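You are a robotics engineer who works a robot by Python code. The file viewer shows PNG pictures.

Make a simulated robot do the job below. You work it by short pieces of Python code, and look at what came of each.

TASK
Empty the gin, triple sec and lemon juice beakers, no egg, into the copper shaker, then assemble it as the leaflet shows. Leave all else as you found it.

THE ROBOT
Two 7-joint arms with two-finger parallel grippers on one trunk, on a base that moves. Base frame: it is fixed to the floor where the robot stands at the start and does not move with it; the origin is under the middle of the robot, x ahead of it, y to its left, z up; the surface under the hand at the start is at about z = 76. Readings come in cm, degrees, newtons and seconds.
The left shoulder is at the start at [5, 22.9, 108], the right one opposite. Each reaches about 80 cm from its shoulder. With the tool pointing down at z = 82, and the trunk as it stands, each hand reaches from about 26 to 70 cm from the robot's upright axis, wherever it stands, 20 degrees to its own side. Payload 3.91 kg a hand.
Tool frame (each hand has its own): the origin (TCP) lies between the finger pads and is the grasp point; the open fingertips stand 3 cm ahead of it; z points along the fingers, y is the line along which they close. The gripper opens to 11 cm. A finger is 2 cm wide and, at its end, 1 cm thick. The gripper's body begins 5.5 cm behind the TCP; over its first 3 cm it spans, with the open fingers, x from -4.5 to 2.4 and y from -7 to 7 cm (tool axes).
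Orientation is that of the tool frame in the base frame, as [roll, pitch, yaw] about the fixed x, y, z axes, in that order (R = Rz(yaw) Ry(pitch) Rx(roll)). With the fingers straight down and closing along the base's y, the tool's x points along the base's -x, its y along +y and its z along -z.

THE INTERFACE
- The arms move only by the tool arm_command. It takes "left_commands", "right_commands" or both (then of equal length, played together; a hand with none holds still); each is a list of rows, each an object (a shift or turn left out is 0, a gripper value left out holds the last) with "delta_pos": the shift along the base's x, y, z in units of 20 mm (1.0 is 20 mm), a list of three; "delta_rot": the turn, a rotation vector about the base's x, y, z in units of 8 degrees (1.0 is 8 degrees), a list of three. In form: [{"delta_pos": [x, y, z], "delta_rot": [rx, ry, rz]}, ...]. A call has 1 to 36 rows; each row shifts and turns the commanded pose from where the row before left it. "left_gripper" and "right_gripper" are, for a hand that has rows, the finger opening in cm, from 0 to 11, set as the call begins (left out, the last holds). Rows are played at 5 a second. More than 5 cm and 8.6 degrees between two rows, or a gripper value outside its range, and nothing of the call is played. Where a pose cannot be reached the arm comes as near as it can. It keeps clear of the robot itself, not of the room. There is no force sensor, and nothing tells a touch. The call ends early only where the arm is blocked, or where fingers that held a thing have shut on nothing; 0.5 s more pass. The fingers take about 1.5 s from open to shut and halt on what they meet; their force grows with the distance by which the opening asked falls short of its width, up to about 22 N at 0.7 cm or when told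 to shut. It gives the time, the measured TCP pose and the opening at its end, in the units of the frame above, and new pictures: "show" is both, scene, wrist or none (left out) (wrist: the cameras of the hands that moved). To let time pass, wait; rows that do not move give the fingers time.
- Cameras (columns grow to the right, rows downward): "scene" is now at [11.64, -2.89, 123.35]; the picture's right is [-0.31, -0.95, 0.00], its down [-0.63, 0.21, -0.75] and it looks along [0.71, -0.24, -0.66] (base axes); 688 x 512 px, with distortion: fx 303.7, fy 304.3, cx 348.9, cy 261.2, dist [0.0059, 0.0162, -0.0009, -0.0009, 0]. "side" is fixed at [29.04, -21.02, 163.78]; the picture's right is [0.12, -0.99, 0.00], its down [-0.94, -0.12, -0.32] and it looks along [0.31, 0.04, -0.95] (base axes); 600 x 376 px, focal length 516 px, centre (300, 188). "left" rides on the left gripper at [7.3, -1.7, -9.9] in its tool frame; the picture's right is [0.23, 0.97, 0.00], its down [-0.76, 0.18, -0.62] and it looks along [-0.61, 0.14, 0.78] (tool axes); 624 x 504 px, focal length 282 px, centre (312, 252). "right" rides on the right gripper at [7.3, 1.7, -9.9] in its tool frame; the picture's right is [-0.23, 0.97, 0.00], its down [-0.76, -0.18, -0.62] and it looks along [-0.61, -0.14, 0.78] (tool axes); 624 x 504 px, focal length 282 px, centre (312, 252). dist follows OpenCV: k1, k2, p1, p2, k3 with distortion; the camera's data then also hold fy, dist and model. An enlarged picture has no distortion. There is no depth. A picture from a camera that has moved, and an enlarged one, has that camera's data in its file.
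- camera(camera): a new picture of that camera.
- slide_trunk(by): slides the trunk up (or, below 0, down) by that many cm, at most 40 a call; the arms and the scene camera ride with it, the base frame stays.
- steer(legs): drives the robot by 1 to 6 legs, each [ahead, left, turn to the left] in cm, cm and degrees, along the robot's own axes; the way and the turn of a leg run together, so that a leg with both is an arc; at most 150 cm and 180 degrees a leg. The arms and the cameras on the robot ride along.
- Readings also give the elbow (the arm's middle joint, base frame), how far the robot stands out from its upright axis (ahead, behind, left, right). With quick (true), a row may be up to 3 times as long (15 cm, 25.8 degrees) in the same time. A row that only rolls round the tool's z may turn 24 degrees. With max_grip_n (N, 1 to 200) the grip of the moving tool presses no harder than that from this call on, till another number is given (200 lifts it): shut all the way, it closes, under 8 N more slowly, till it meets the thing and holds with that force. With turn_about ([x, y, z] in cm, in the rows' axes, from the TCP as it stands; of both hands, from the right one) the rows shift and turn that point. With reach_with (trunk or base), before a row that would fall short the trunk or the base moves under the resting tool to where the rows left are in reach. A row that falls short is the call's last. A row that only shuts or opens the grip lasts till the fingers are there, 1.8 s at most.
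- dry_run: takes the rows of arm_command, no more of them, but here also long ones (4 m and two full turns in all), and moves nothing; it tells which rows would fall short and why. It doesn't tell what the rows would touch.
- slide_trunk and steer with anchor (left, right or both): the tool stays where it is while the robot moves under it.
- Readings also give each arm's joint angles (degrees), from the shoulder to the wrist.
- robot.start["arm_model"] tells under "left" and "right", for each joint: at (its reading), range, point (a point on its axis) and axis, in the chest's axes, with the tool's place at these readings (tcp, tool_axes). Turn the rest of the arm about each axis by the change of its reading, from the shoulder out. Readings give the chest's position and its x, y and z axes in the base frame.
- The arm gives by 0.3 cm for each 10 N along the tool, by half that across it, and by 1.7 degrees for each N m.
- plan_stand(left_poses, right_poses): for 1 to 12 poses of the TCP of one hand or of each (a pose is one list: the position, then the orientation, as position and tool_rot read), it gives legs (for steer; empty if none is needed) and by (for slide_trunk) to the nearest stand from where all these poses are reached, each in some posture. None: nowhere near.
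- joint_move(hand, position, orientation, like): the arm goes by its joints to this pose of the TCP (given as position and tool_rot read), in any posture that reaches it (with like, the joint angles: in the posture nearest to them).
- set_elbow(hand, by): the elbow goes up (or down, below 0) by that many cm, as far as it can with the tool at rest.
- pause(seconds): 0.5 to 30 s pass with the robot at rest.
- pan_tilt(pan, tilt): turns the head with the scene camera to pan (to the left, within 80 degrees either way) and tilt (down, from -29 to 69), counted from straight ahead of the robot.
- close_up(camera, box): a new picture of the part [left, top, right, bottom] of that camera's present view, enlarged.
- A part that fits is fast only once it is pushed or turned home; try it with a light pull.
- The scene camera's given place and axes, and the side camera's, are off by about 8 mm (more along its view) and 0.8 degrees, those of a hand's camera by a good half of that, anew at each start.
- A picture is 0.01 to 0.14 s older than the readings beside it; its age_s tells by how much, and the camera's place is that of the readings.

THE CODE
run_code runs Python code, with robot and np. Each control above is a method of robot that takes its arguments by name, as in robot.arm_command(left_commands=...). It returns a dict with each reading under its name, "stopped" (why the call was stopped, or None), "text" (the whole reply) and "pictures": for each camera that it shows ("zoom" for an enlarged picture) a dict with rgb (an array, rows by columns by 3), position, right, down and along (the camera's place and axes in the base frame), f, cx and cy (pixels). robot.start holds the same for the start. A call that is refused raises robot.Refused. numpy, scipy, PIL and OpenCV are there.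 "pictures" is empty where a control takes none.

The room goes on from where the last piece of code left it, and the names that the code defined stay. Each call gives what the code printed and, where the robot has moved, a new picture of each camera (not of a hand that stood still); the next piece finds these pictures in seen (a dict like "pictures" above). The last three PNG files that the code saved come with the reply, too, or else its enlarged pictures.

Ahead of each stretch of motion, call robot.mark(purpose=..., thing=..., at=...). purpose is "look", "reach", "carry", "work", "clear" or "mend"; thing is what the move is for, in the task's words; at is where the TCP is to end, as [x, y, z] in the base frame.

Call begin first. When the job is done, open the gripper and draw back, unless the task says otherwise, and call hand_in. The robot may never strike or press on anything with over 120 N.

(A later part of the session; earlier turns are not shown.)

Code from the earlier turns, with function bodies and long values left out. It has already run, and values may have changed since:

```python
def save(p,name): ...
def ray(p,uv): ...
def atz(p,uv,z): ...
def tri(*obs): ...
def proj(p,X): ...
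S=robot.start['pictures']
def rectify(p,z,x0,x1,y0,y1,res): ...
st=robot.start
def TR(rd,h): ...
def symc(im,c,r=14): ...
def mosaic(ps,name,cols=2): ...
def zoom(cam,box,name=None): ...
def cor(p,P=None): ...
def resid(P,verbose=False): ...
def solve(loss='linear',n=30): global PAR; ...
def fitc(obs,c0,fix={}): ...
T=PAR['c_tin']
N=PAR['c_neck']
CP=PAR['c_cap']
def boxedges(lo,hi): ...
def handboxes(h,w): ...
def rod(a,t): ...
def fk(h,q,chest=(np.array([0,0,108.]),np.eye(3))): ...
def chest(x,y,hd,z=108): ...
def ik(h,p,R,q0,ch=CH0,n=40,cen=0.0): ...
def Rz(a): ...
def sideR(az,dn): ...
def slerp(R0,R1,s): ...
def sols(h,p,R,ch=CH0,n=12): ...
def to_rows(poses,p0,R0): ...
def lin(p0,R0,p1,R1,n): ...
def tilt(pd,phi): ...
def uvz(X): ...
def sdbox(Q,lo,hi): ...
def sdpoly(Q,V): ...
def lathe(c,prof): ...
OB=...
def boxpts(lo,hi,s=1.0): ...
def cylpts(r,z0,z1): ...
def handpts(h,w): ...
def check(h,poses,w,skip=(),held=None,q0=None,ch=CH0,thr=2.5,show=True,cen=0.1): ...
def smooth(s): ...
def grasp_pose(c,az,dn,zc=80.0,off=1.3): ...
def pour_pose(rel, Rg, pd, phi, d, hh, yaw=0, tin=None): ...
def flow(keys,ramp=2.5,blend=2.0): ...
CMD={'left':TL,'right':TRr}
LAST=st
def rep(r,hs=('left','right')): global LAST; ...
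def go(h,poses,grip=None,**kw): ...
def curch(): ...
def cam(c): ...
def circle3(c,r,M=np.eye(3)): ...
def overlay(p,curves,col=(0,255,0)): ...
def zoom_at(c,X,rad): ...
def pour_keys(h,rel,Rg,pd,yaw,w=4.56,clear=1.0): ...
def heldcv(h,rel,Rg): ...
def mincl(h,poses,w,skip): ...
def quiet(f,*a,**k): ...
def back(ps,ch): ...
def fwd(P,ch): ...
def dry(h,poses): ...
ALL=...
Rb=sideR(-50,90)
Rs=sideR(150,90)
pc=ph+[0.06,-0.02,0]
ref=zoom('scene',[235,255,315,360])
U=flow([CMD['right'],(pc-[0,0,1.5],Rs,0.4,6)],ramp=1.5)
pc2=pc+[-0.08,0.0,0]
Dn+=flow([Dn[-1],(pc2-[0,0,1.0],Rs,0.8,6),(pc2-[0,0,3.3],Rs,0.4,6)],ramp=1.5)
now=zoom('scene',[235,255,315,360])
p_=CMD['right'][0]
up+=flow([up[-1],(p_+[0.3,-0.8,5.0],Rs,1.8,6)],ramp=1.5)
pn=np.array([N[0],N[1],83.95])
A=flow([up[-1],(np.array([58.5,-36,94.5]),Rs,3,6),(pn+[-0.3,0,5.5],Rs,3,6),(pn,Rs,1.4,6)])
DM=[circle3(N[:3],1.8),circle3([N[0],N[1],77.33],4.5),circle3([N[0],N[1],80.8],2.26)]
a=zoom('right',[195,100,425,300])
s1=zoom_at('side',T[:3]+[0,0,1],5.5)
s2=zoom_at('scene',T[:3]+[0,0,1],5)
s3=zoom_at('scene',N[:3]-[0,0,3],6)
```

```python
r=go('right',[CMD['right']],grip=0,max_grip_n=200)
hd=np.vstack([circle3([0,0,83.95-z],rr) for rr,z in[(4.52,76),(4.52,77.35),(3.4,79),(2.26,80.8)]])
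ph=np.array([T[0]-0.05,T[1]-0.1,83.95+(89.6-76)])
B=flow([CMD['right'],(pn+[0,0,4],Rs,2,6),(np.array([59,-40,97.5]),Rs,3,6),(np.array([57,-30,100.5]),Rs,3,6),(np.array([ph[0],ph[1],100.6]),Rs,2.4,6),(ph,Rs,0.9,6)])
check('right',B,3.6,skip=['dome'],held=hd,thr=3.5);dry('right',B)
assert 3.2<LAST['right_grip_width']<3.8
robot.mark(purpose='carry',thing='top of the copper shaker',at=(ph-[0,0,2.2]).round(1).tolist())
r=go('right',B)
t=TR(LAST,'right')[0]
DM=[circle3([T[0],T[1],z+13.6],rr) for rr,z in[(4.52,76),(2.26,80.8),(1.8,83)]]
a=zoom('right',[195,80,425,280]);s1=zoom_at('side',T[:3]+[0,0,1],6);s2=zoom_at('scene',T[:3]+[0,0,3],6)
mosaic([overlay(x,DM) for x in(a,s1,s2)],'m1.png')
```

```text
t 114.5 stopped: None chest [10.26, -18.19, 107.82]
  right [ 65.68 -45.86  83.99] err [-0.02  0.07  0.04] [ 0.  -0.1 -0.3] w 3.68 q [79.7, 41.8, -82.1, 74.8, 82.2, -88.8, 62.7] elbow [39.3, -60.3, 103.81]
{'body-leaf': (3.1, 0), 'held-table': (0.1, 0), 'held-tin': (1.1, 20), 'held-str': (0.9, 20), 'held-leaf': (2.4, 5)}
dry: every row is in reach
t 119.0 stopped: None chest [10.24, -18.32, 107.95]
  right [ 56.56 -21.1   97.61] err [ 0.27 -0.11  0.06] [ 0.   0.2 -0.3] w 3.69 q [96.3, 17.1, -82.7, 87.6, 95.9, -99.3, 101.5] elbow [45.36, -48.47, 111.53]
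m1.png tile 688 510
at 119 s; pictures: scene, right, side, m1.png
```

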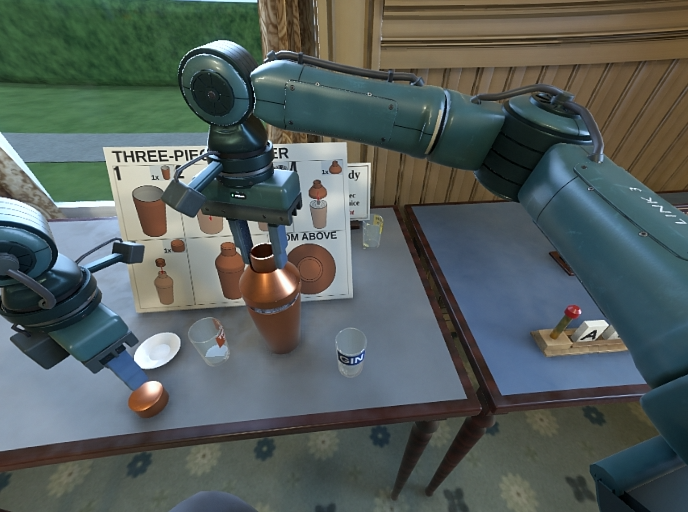

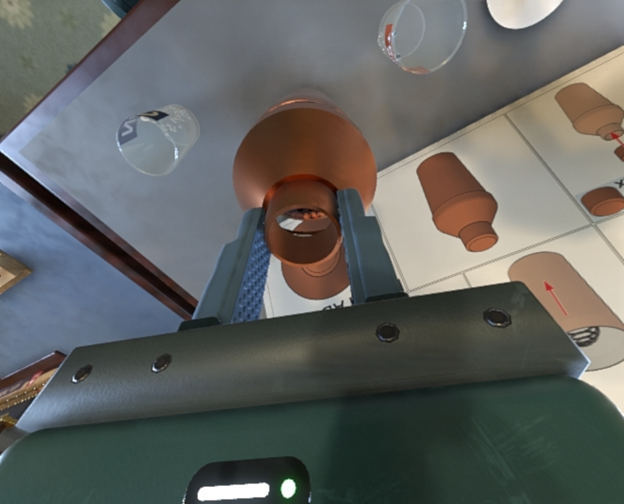

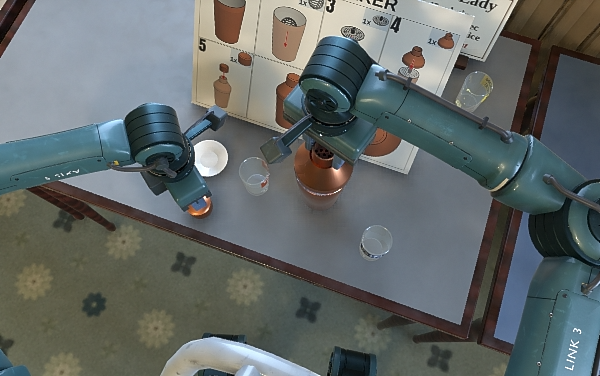

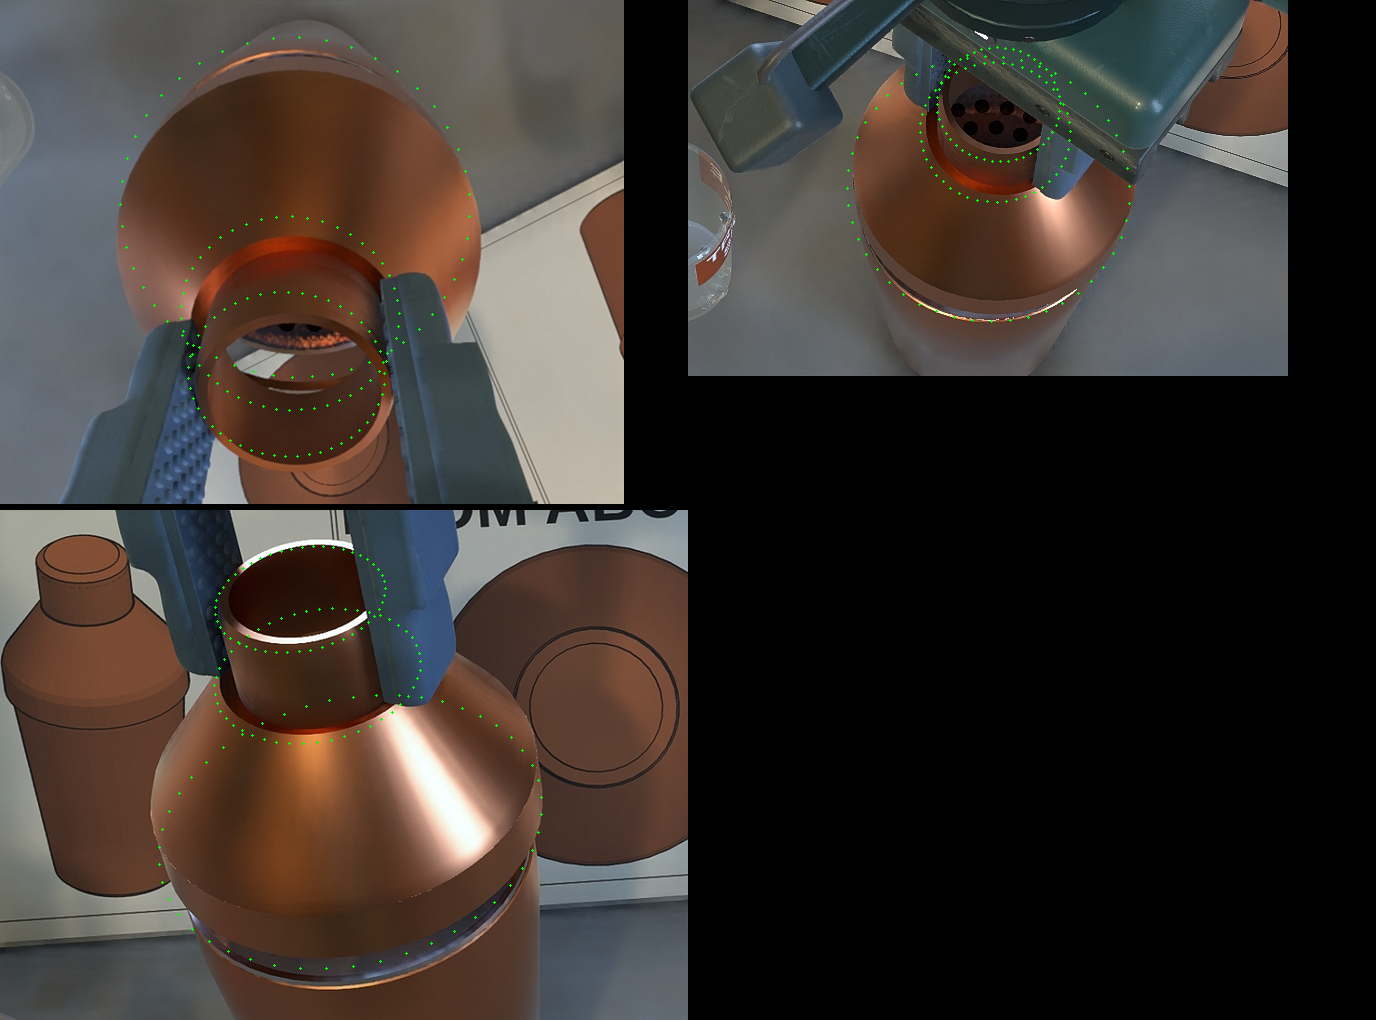

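```python
oN=[(a,[(196,392),(295,313),(393,390),(297,471)]),(s1,[(315,155),(254,103)]),(s2,[(222,92),(320,30),(290,134)])]
oL=[(a,[(295,236),(191,325),(380,277)]),(s1,[(310,194),(238,125)]),(s2,[(305,225),(219,172),(395,195)])]
oK=[(a,[(116,240),(481,232)]),(s1,[(165,160),(310,300),(444,200)]),(s2,[(151,297),(538,255),(315,402)])]
oT=[(a,[(297,50),(190,92),(395,80)]),(s1,[(302,322),(205,282),(390,290)]),(s2,[(330,479),(190,412),(535,335)])]
print('neck',fitc(oN,[T[0],T[1],96.6,1.8]));print('ledge',fitc(oL,[T[0],T[1],94.4,2.26]));print('skirt',fitc(oK,[T[0],T[1],91,4.5]));print('tin',fitc(oT,list(T),{2:88.49,3:4.19}))
for x,y,w in zip(oN,oT,oL):
    cs_=fitc([x],[T[0],T[1],96.6,1.82],{2:96.62,3:1.82})[0];cl_=fitc([w],[T[0],T[1],94.4,2.26],{2:94.42,3:2.26})[0];ct_=fitc([y],list(T),{2:88.49,3:4.19})[0];print(x[0]['cam'],cs_,cl_,ct_,(ct_-cs_)[:2].round(2))
```

```text
neck (array([ 56.7 , -21.07,  96.51,   1.84]), array([-0.  , -0.09,  0.03,  0.04,  0.06,  0.07, -0.01, -0.07, -0.03]))
ledge (array([ 56.63, -21.03,  94.35,   2.23]), array([-0.06, -0.03, -0.07,  0.02,  0.04,  0.03,  0.06,  0.01]))
skirt (array([ 56.6 , -21.01,  91.1 ,   4.48]), array([-0.02,  0.01,  0.01,  0.05, -0.04, -0.01,  0.04, -0.03]))
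tin (array([ 56.37, -20.91,  88.49,   4.19]), array([-0.07, -0.08,  0.05,  0.02,  0.02,  0.04,  0.04,  0.06,  0.05]))
right [ 56.7  -21.05  96.62   1.82] [ 56.72 -21.08  94.42   2.26] [ 56.47 -20.85  88.49   4.19] [-0.23  0.2 ]
side [ 56.58 -21.01  96.62   1.82] [ 56.61 -21.02  94.42   2.26] [ 56.34 -20.93  88.49   4.19] [-0.24  0.08]
scene [ 56.54 -21.08  96.62   1.82] [ 56.56 -21.01  94.42   2.26] [ 56.31 -20.9   88.49   4.19] [-0.23  0.18]
at 119 s; pictures: none, as the robot has not moved
```

```python
pc=ph+[-0.24,0.13,0]
Dn=flow([CMD['right'],(pc-[0,0,0.4],Rs,0.4,6),(pc-[0,0,2.4],Rs,0.4,6)],ramp=1.5)
robot.mark(purpose='work',thing='press top onto the copper shaker',at=(pc-[0,0,2.3]).round(1).tolist())
r=go('right',Dn)
now=zoom('scene',[225,235,325,360]);a=zoom('right',[195,80,425,280])
mosaic([now,a],'m1.png')
```

```text
t 121.0 stopped: None chest [10.22, -18.33, 107.97]
  right [ 56.25 -20.94  95.4 ] err [ 0.2  -0.08  0.25] [ 0.3  0.1 -0.2] w 3.69 q [94.0, 17.5, -83.7, 89.3, 93.9, -97.3, 102.5] elbow [45.15, -48.6, 109.93]
m1.png tile 688 510
at 121 s; pictures: scene, right, side, m1.png
```

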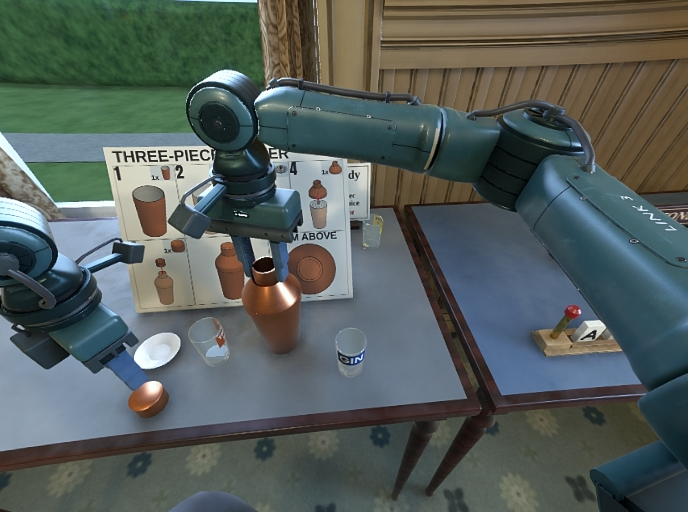

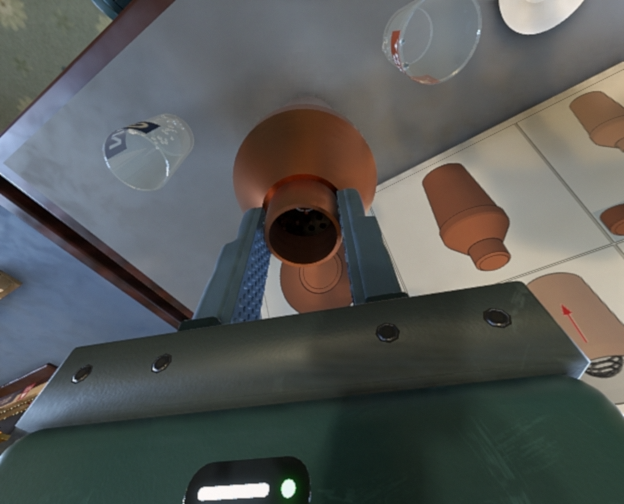

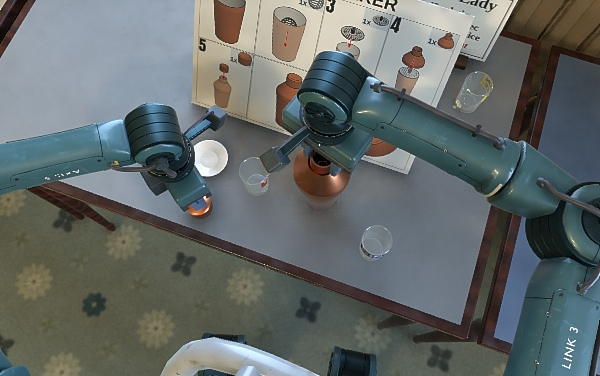

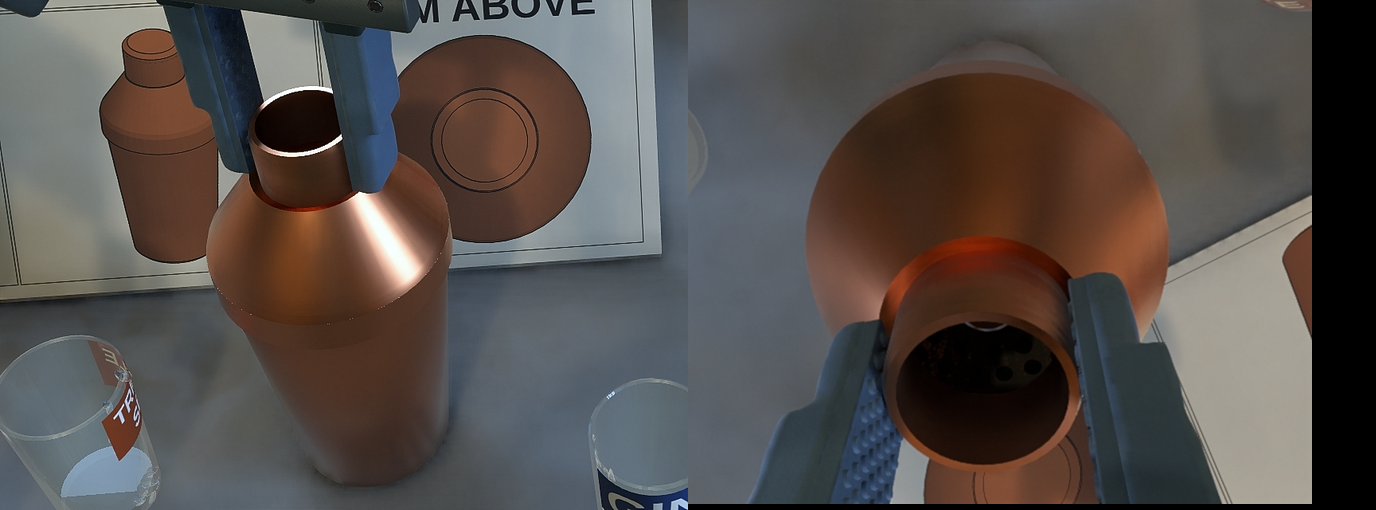

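```python
ref=now
Dn=flow([CMD['right'],(pc-[0,0,3.8],Rs,0.35,6)],ramp=1.5)
r=go('right',Dn)
now=zoom('scene',[225,235,325,360]);a2=zoom('right',[195,80,425,280])
mosaic([ref,now,a,a2],'m1.png')
```

```text
t 122.6 stopped: None chest [10.15, -18.35, 107.93]
  right [ 56.33 -20.8   95.1 ] err [0.28 0.06 1.35] [-0.1 -0.3 -0.1] w 3.69 q [93.7, 17.3, -83.9, 89.2, 93.2, -97.2, 102.3] elbow [45.59, -48.46, 110.24]
m1.png tile 688 510
at 123 s; pictures: scene, side, m1.png
```

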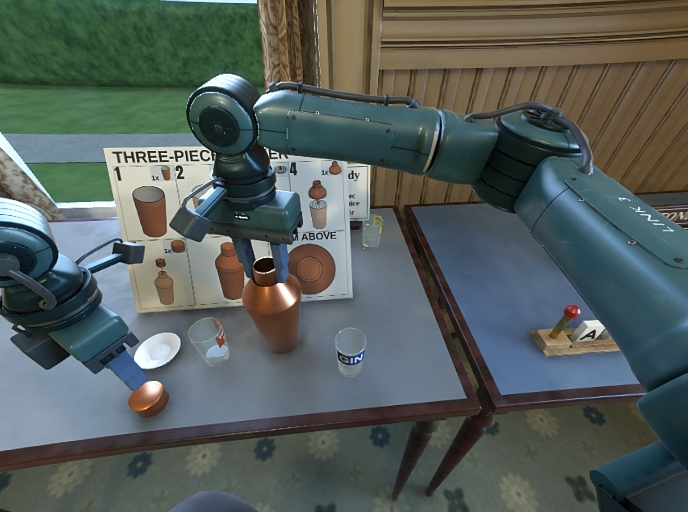

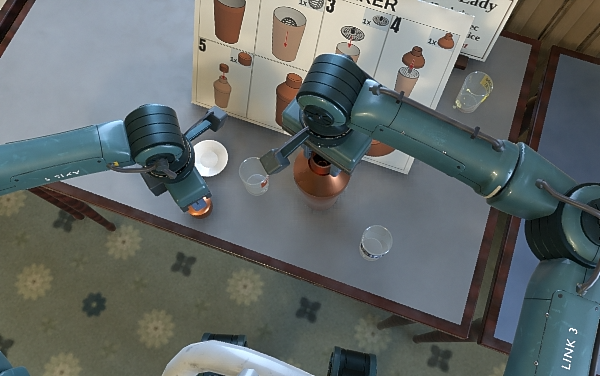

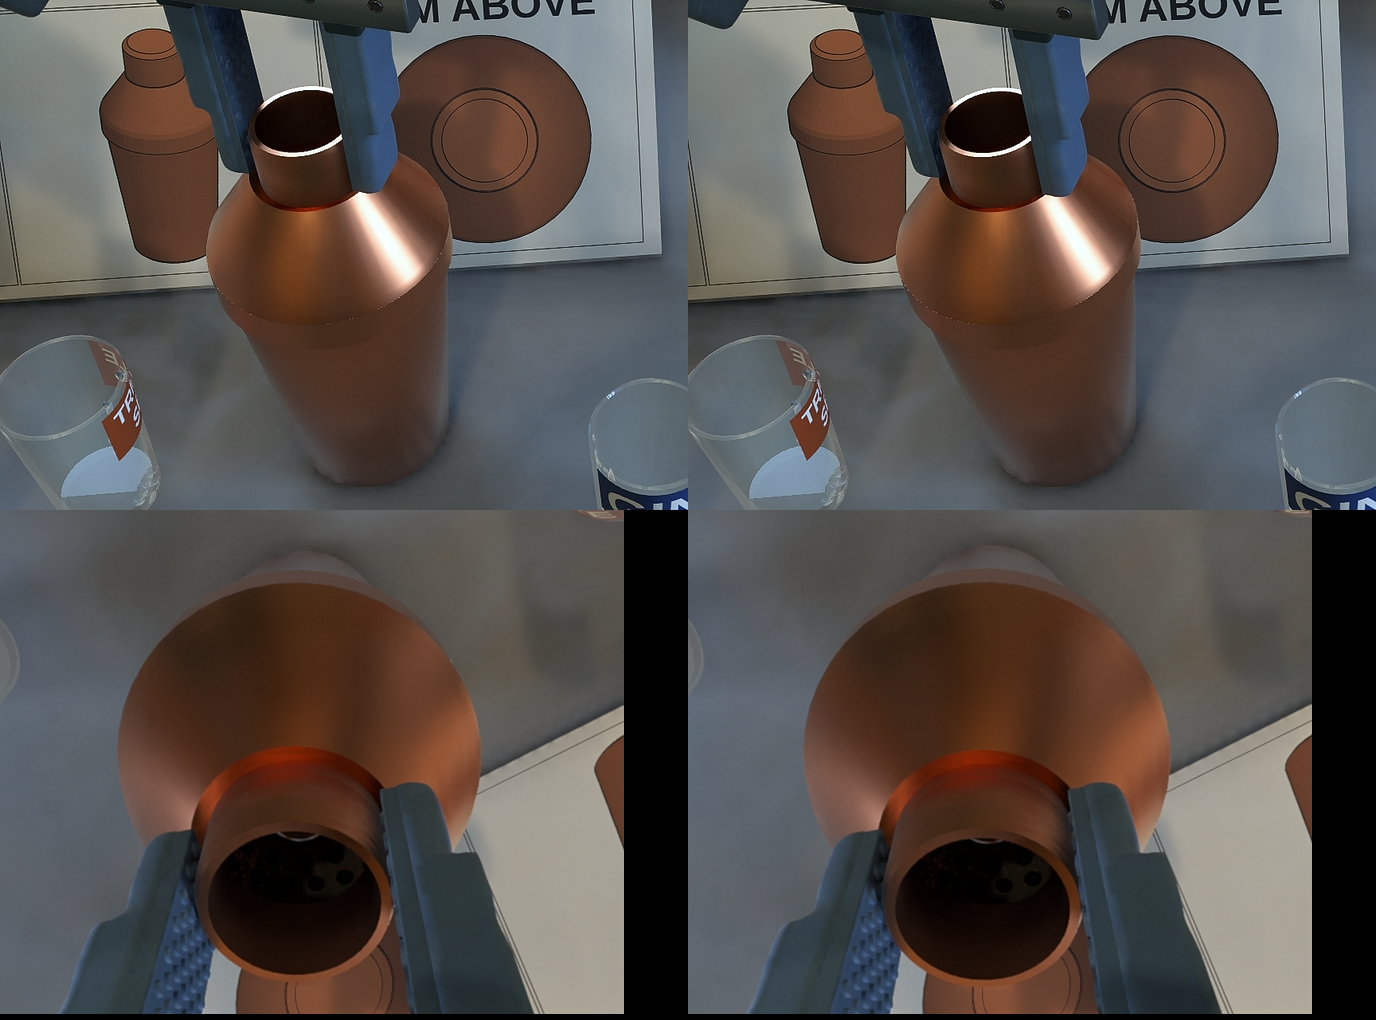

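```python
ref=now
U=flow([CMD['right'],(pc-[0,0,1.75],Rs,0.5,6)],ramp=1.5)
robot.mark(purpose='work',thing='light pull on the top of the copper shaker',at=U[-1][0].round(1).tolist())
r=go('right',U)
now=zoom('scene',[225,235,325,360]);a3=zoom('right',[195,80,425,280])
mosaic([ref,now,a2,a3],'m1.png')
```

```text
t 124.1 stopped: None chest [10.18, -18.25, 108.04]
  right [ 56.19 -20.85  95.74] err [ 0.14  0.01 -0.06] [ 0.1  0.3 -0.2] w 3.69 q [94.1, 17.4, -83.2, 89.3, 94.1, -98.0, 102.6] elbow [45.17, -48.58, 110.15]
m1.png tile 688 510
at 124 s; pictures: scene, right, side, m1.png
```

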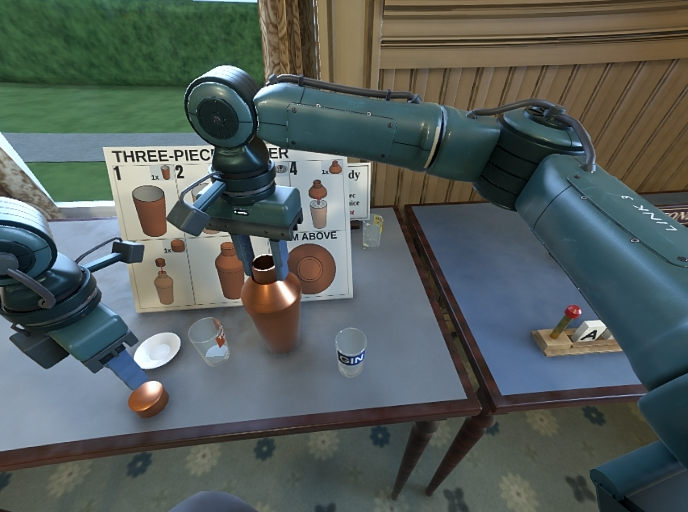

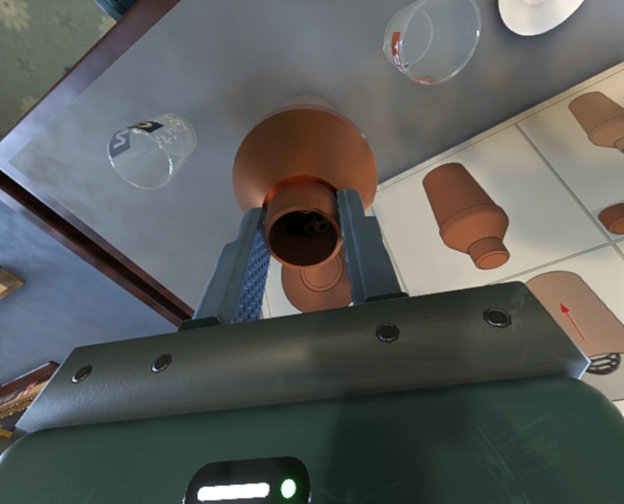

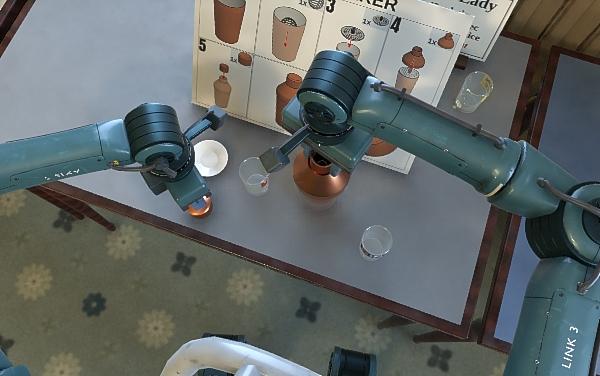

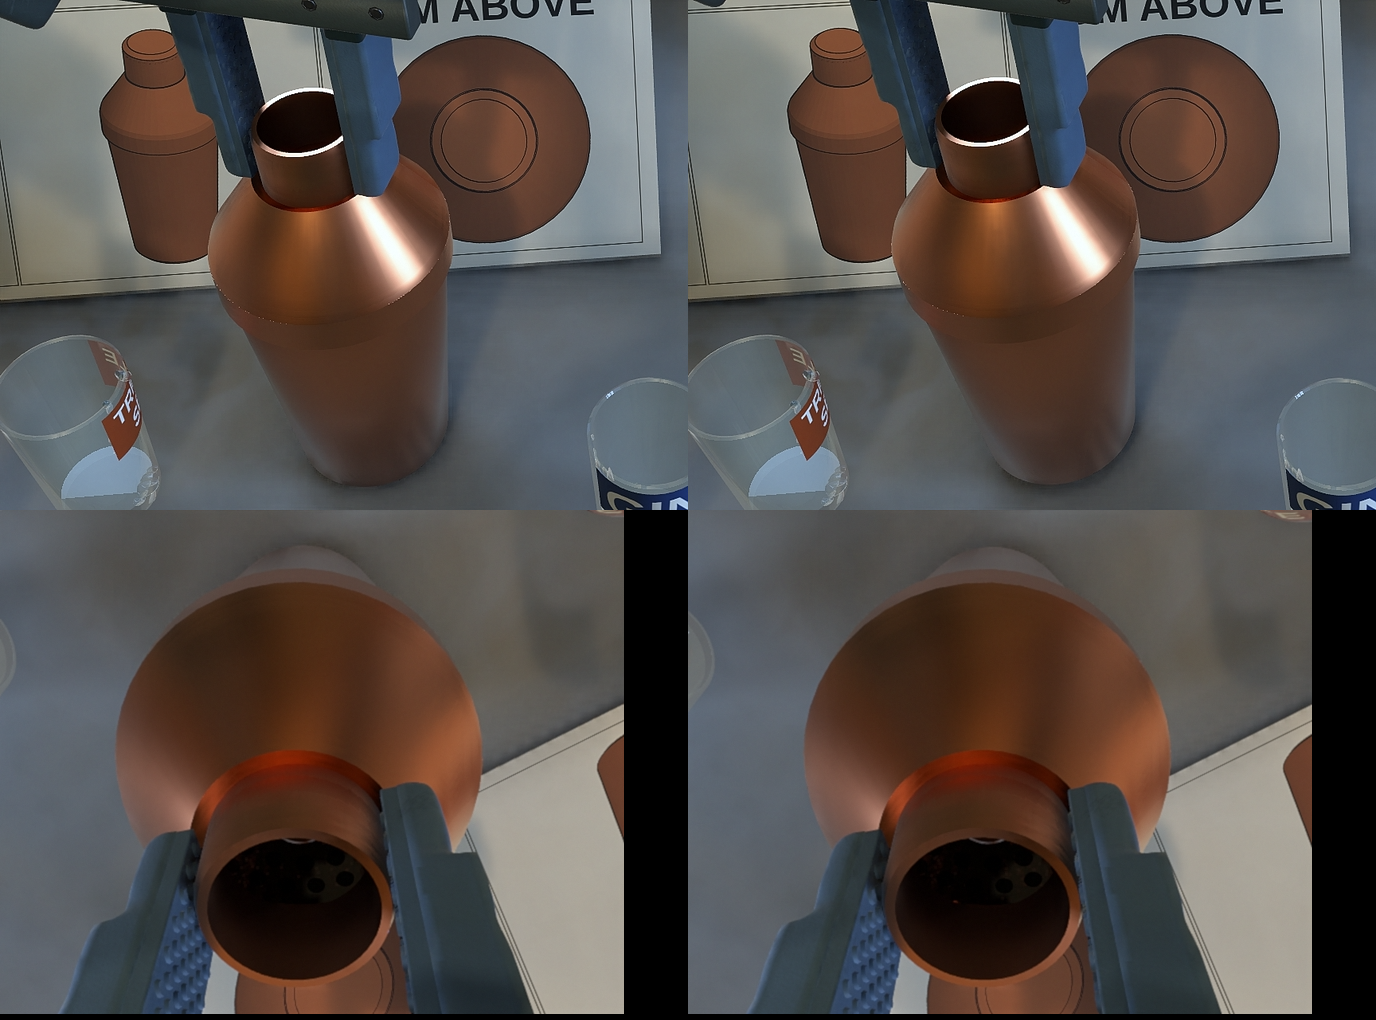

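```python
Dn=flow([CMD['right'],(pc-[0,0,2.5],Rs,0.35,6)],ramp=1.5)
robot.mark(purpose='carry',thing='copper shaker',at=Dn[-1][0].round(1).tolist())
r=go('right',Dn)
p_=CMD['right'][0];WR=(np.array([48,-42,100.]),Rs)
C4=flow([CMD['right'],(p_+[0,0,4],Rs,1.8,6),(*WR,3,6)])
dry('right',C4)
robot.mark(purpose='clear',thing='top of the copper shaker',at=WR[0].tolist())
r=go('right',[CMD['right']],grip=7)
r=go('right',C4);rep(r,('left',))
NZ=94.3
DM=[circle3([T[0],T[1],z-83+NZ],rr) for rr,z in[(4.52,76),(2.26,80.8),(1.82,83)]]+[circle3([T[0],T[1],76],3.04)]
s1=zoom_at('side',[T[0],T[1],92],5.2);s2=zoom_at('scene',[T[0],T[1],92],5.2);cl=zoom_at('left',CP[:3],4)
mosaic([overlay(s1,DM),overlay(s2,DM),overlay(cl,ALL)],'m1.png')
```

```text
t 125.2 stopped: None chest [10.16, -18.25, 108.05]
  right [ 56.26 -20.79  95.08] err [0.21 0.07 0.03] [ 0.   0.2 -0.2] w 3.69 q [93.5, 17.4, -83.5, 89.4, 93.5, -97.5, 102.5] elbow [45.17, -48.45, 110.1]
dry: every row is in reach
t 126.0 stopped: None chest [10.14, -18.25, 108.05]
  right [ 56.27 -20.78  95.09] err [0.22 0.08 0.04] [-0.1  0.1 -0.1] w 6.97 q [93.5, 17.4, -83.5, 89.3, 93.5, -97.6, 102.5] elbow [45.62, -48.41, 110.03]
t 129.2 stopped: None chest [10.34, -18.39, 108.15]
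  right [ 48.28 -41.92  99.91] err [ 0.28  0.08 -0.09] [ 0.1  0.2 -0.1] w 7.02 q [96.3, 58.3, -75.9, 118.2, 102.7, -105.4, 92.2] elbow [32.93, -66.62, 110.52]
t 129.2 stopped: None chest [10.34, -18.39, 108.15]
  left [51.65 -0.47 87.6 ] err [ 0.25 -0.1   0.1 ] [-0.1  0.2 -0.2] w 4.83 q [95.4, 47.1, -99.3, 113.5, -88.6, 83.7, 15.9] elbow [37.67, 25.78, 109.7]
m1.png tile 688 510
at 129 s; pictures: scene, right, side, m1.png
```

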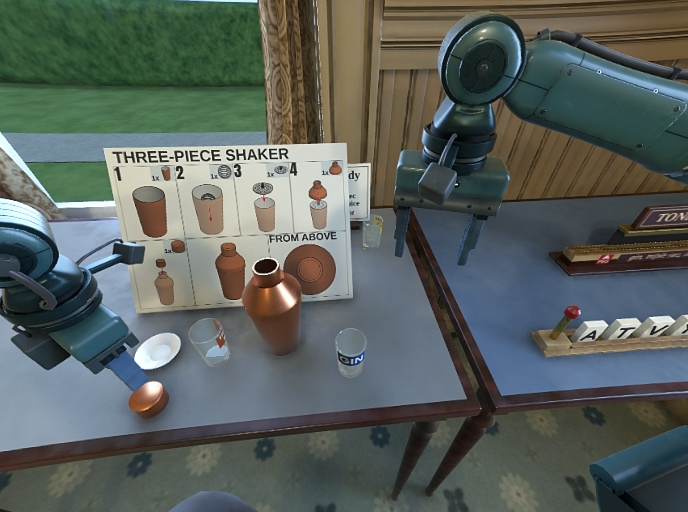

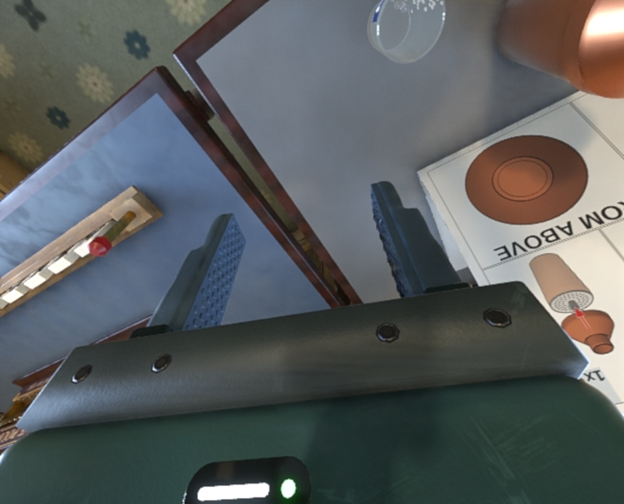

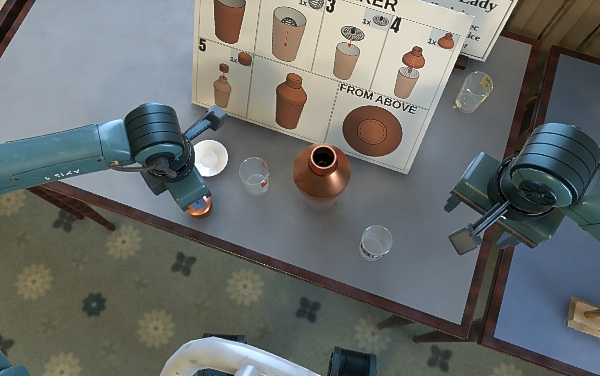

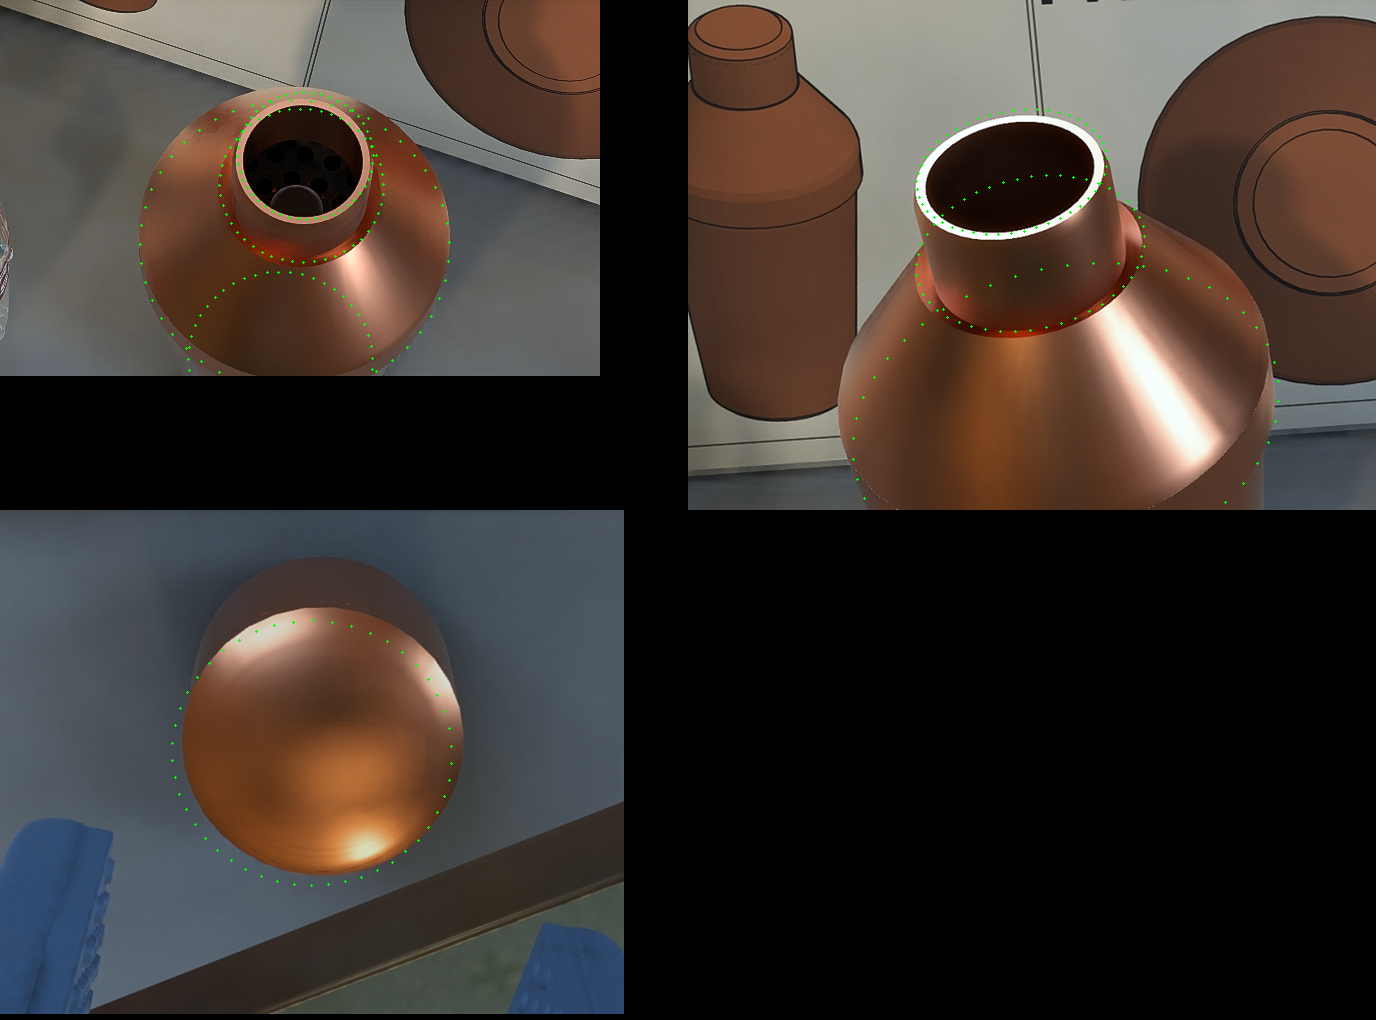

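```python
NK,res=fitc([(s1,[(236,160),(303,98),(369,160),(303,224)]),(s2,[(228,190),(336,115),(417,166),(305,240)])],[T[0],T[1],94.3,1.82],{2:94.3});print(NK,res)
def toolcam(p):
    h=p['cam'];t0,R0_=TR(st,h);q=dict(p);s=S[h]
    q['position']=R0_.T@(s['position']-t0)
    for k in('right','down','along'): q[k]=R0_.T@s[k]
    return q
ct,res=fitc([(toolcam(cl),[(182,232),(322,97),(464,228),(323,365)])],[0,0,9.2,2.21],{2:87.6-CP[2]});print('cap in tool',ct,res)
true=CP[:3]-Rb@ct[:3];print('true left',true,CMD['left'][0])
CMD['left']=(true,Rb)
pcap=np.array([CP[0],CP[1],79.6])
A=flow([CMD['left'],(pcap,Rb,1.5,6)]);check('left',A,7)
robot.mark(purpose='reach',thing='cap of the copper shaker',at=pcap.round(1).tolist())
r=go('left',A,grip=7)
a0=zoom('left',[195,120,425,320])
r=go('left',[CMD['left']],grip=0,max_grip_n=200)
a=zoom('left',[195,120,425,320]);s3=zoom_at('scene',CP[:3],4.5)
mosaic([a0,a,overlay(s3,ALL)],'m1.png')
```

```text
[ 56.19 -20.83  94.3    1.8 ] [-0.01  0.01 -0.03  0.01 -0.01  0.01  0.01  0.01]
cap in tool [-0.21  0.14  9.23  2.2 ] [ 0. -0.  0. -0.]
true left [51.63846478 -0.43991067 87.59806385] [51.39623316 -0.3690316  87.5       ]
{'fing-table': (0.6, 8), 'fing-cap': (1.2, 5), 'fing-dish': (1.7, 6)}
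t 131.3 stopped: None chest [10.34, -18.39, 108.16]
  left [51.52 -0.5  79.59] err [ 0.12 -0.13 -0.01] [-0.1  0.2 -0.2] w 6.98 q [86.3, 45.6, -103.6, 111.0, -98.4, 75.9, 16.6] elbow [38.33, 25.41, 106.31]
t 132.6 stopped: None chest [10.34, -18.39, 108.16]
  left [51.52 -0.49 79.58] err [ 0.12 -0.12 -0.02] [ 0.   0.1 -0.2] w 4.3 q [86.3, 45.6, -103.6, 111.0, -98.4, 75.9, 16.6] elbow [38.33, 25.41, 106.31]
m1.png tile 688 510
at 133 s; pictures: scene, left, side, m1.png
```

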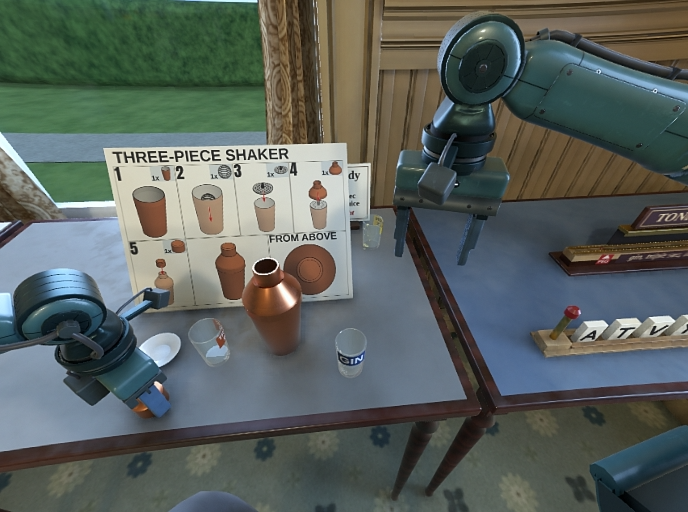

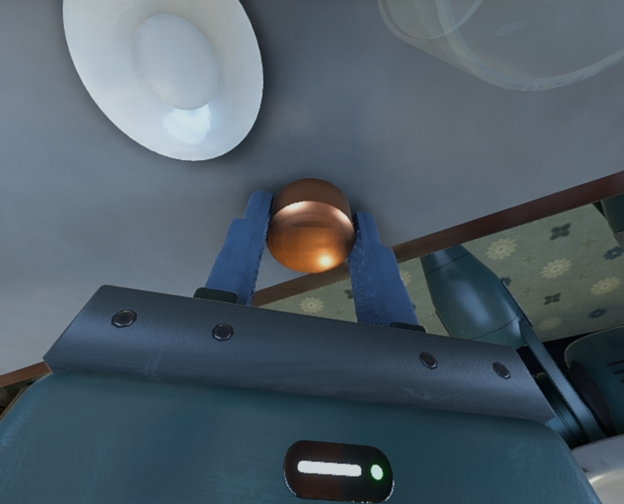

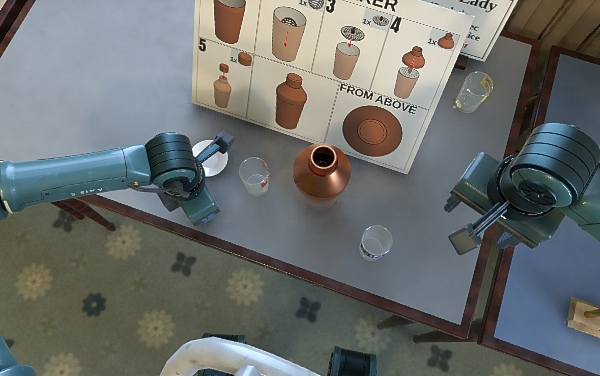

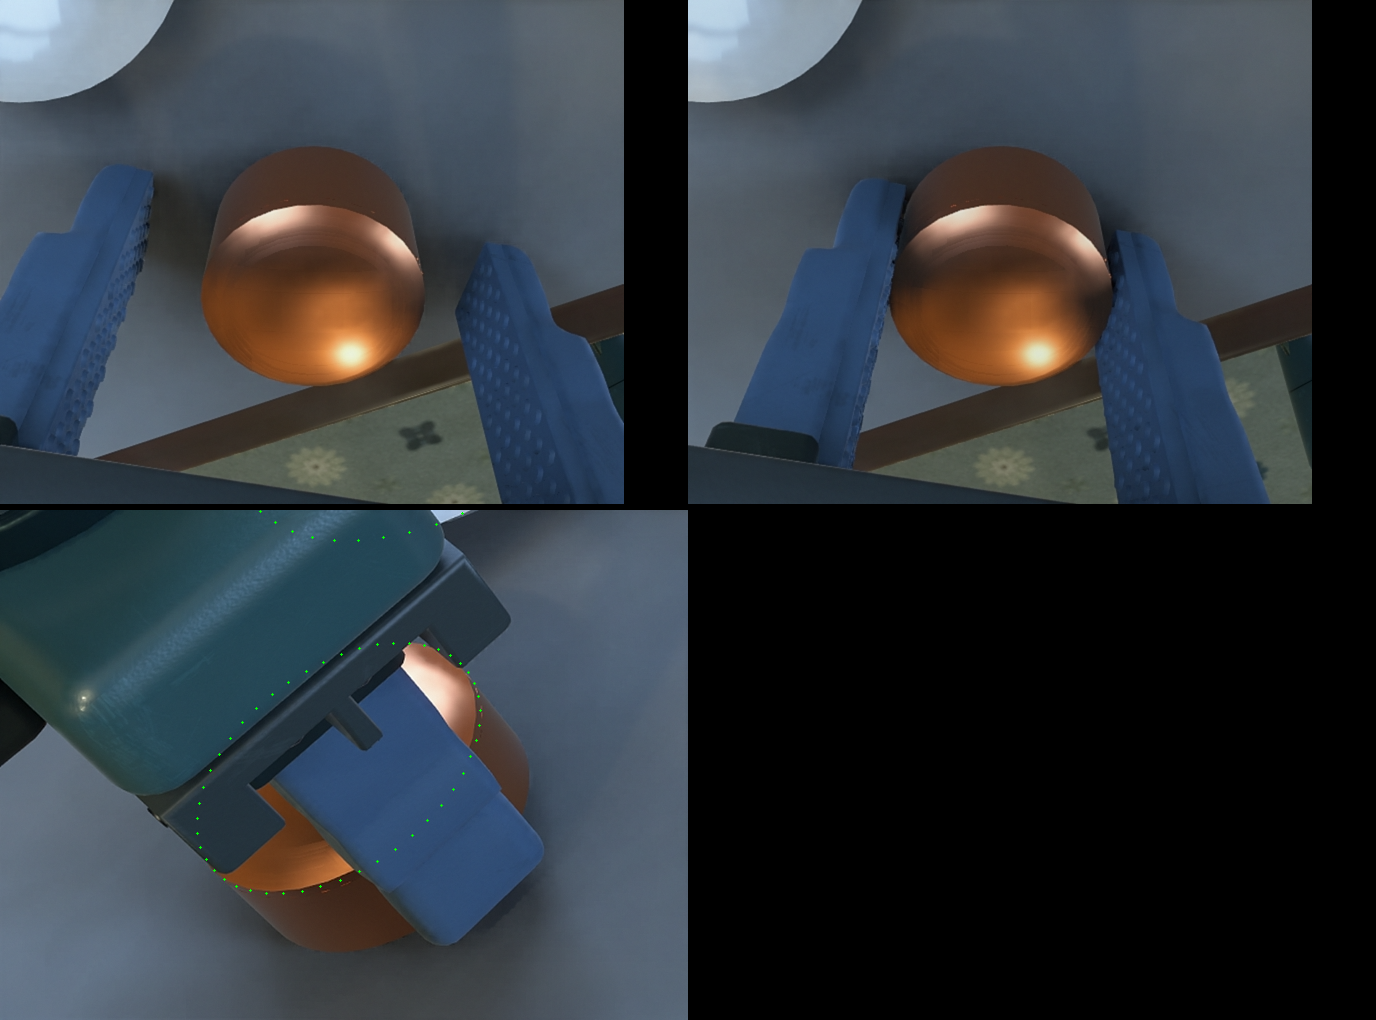

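```python
OB['dome']=lathe(NK,[(4.52,87.3),(4.52,88.65),(2.26,92.1),(1.8,92.1),(1.8,94.3)])
hc=np.vstack([circle3([0,0,z],2.22) for z in(3.6,2.4,1.2)])
ph=np.array([NK[0]-0.05,NK[1]+0.03,98.8])
B=flow([CMD['left'],(pcap+[0,0,5],Rb,2.2,6),(np.array([53.3,-8.5,98.5]),Rb,3,6),(ph+[0,0,1.5],Rb,2.8,6),(ph,Rb,0.8,6)])
check('left',B,4.3,skip=['cap'],held=hc,thr=3);dry('left',B+[(ph-[0,0,4.5],Rb)])
robot.mark(purpose='carry',thing='cap of the copper shaker',at=(ph-[0,0,3]).round(1).tolist())
r=go('left',B)
DM=[circle3([NK[0],NK[1],z],rr) for rr,z in[(1.8,94.3),(2.2,95.2),(2.2,97.57)]]
s1=zoom_at('side',[T[0],T[1],94],5.2);s2=zoom_at('scene',[T[0],T[1],95],4.2);a=zoom('left',[195,90,425,290])
mosaic([overlay(s2,DM),s2,overlay(s1,DM),a],'m1.png')
```

```text
{'fing-table': (0.8, 0), 'fing-dome': (1.5, 17), 'fing-dish': (2.4, 1), 'held-table': (0.2, 0), 'held-dome': (1.0, 17)}
dry: every row is in reach
t 136.5 stopped: None chest [10.3, -18.38, 107.9]
  left [ 56.1  -20.83  98.68] err [-0.04 -0.03 -0.12] [ 0.   0.1 -0.2] w 4.3 q [103.7, 8.3, -90.2, 80.5, -76.8, 94.0, 22.5] elbow [45.32, 7.14, 115.49]
m1.png tile 688 510
at 137 s; pictures: scene, left, side, m1.png
```

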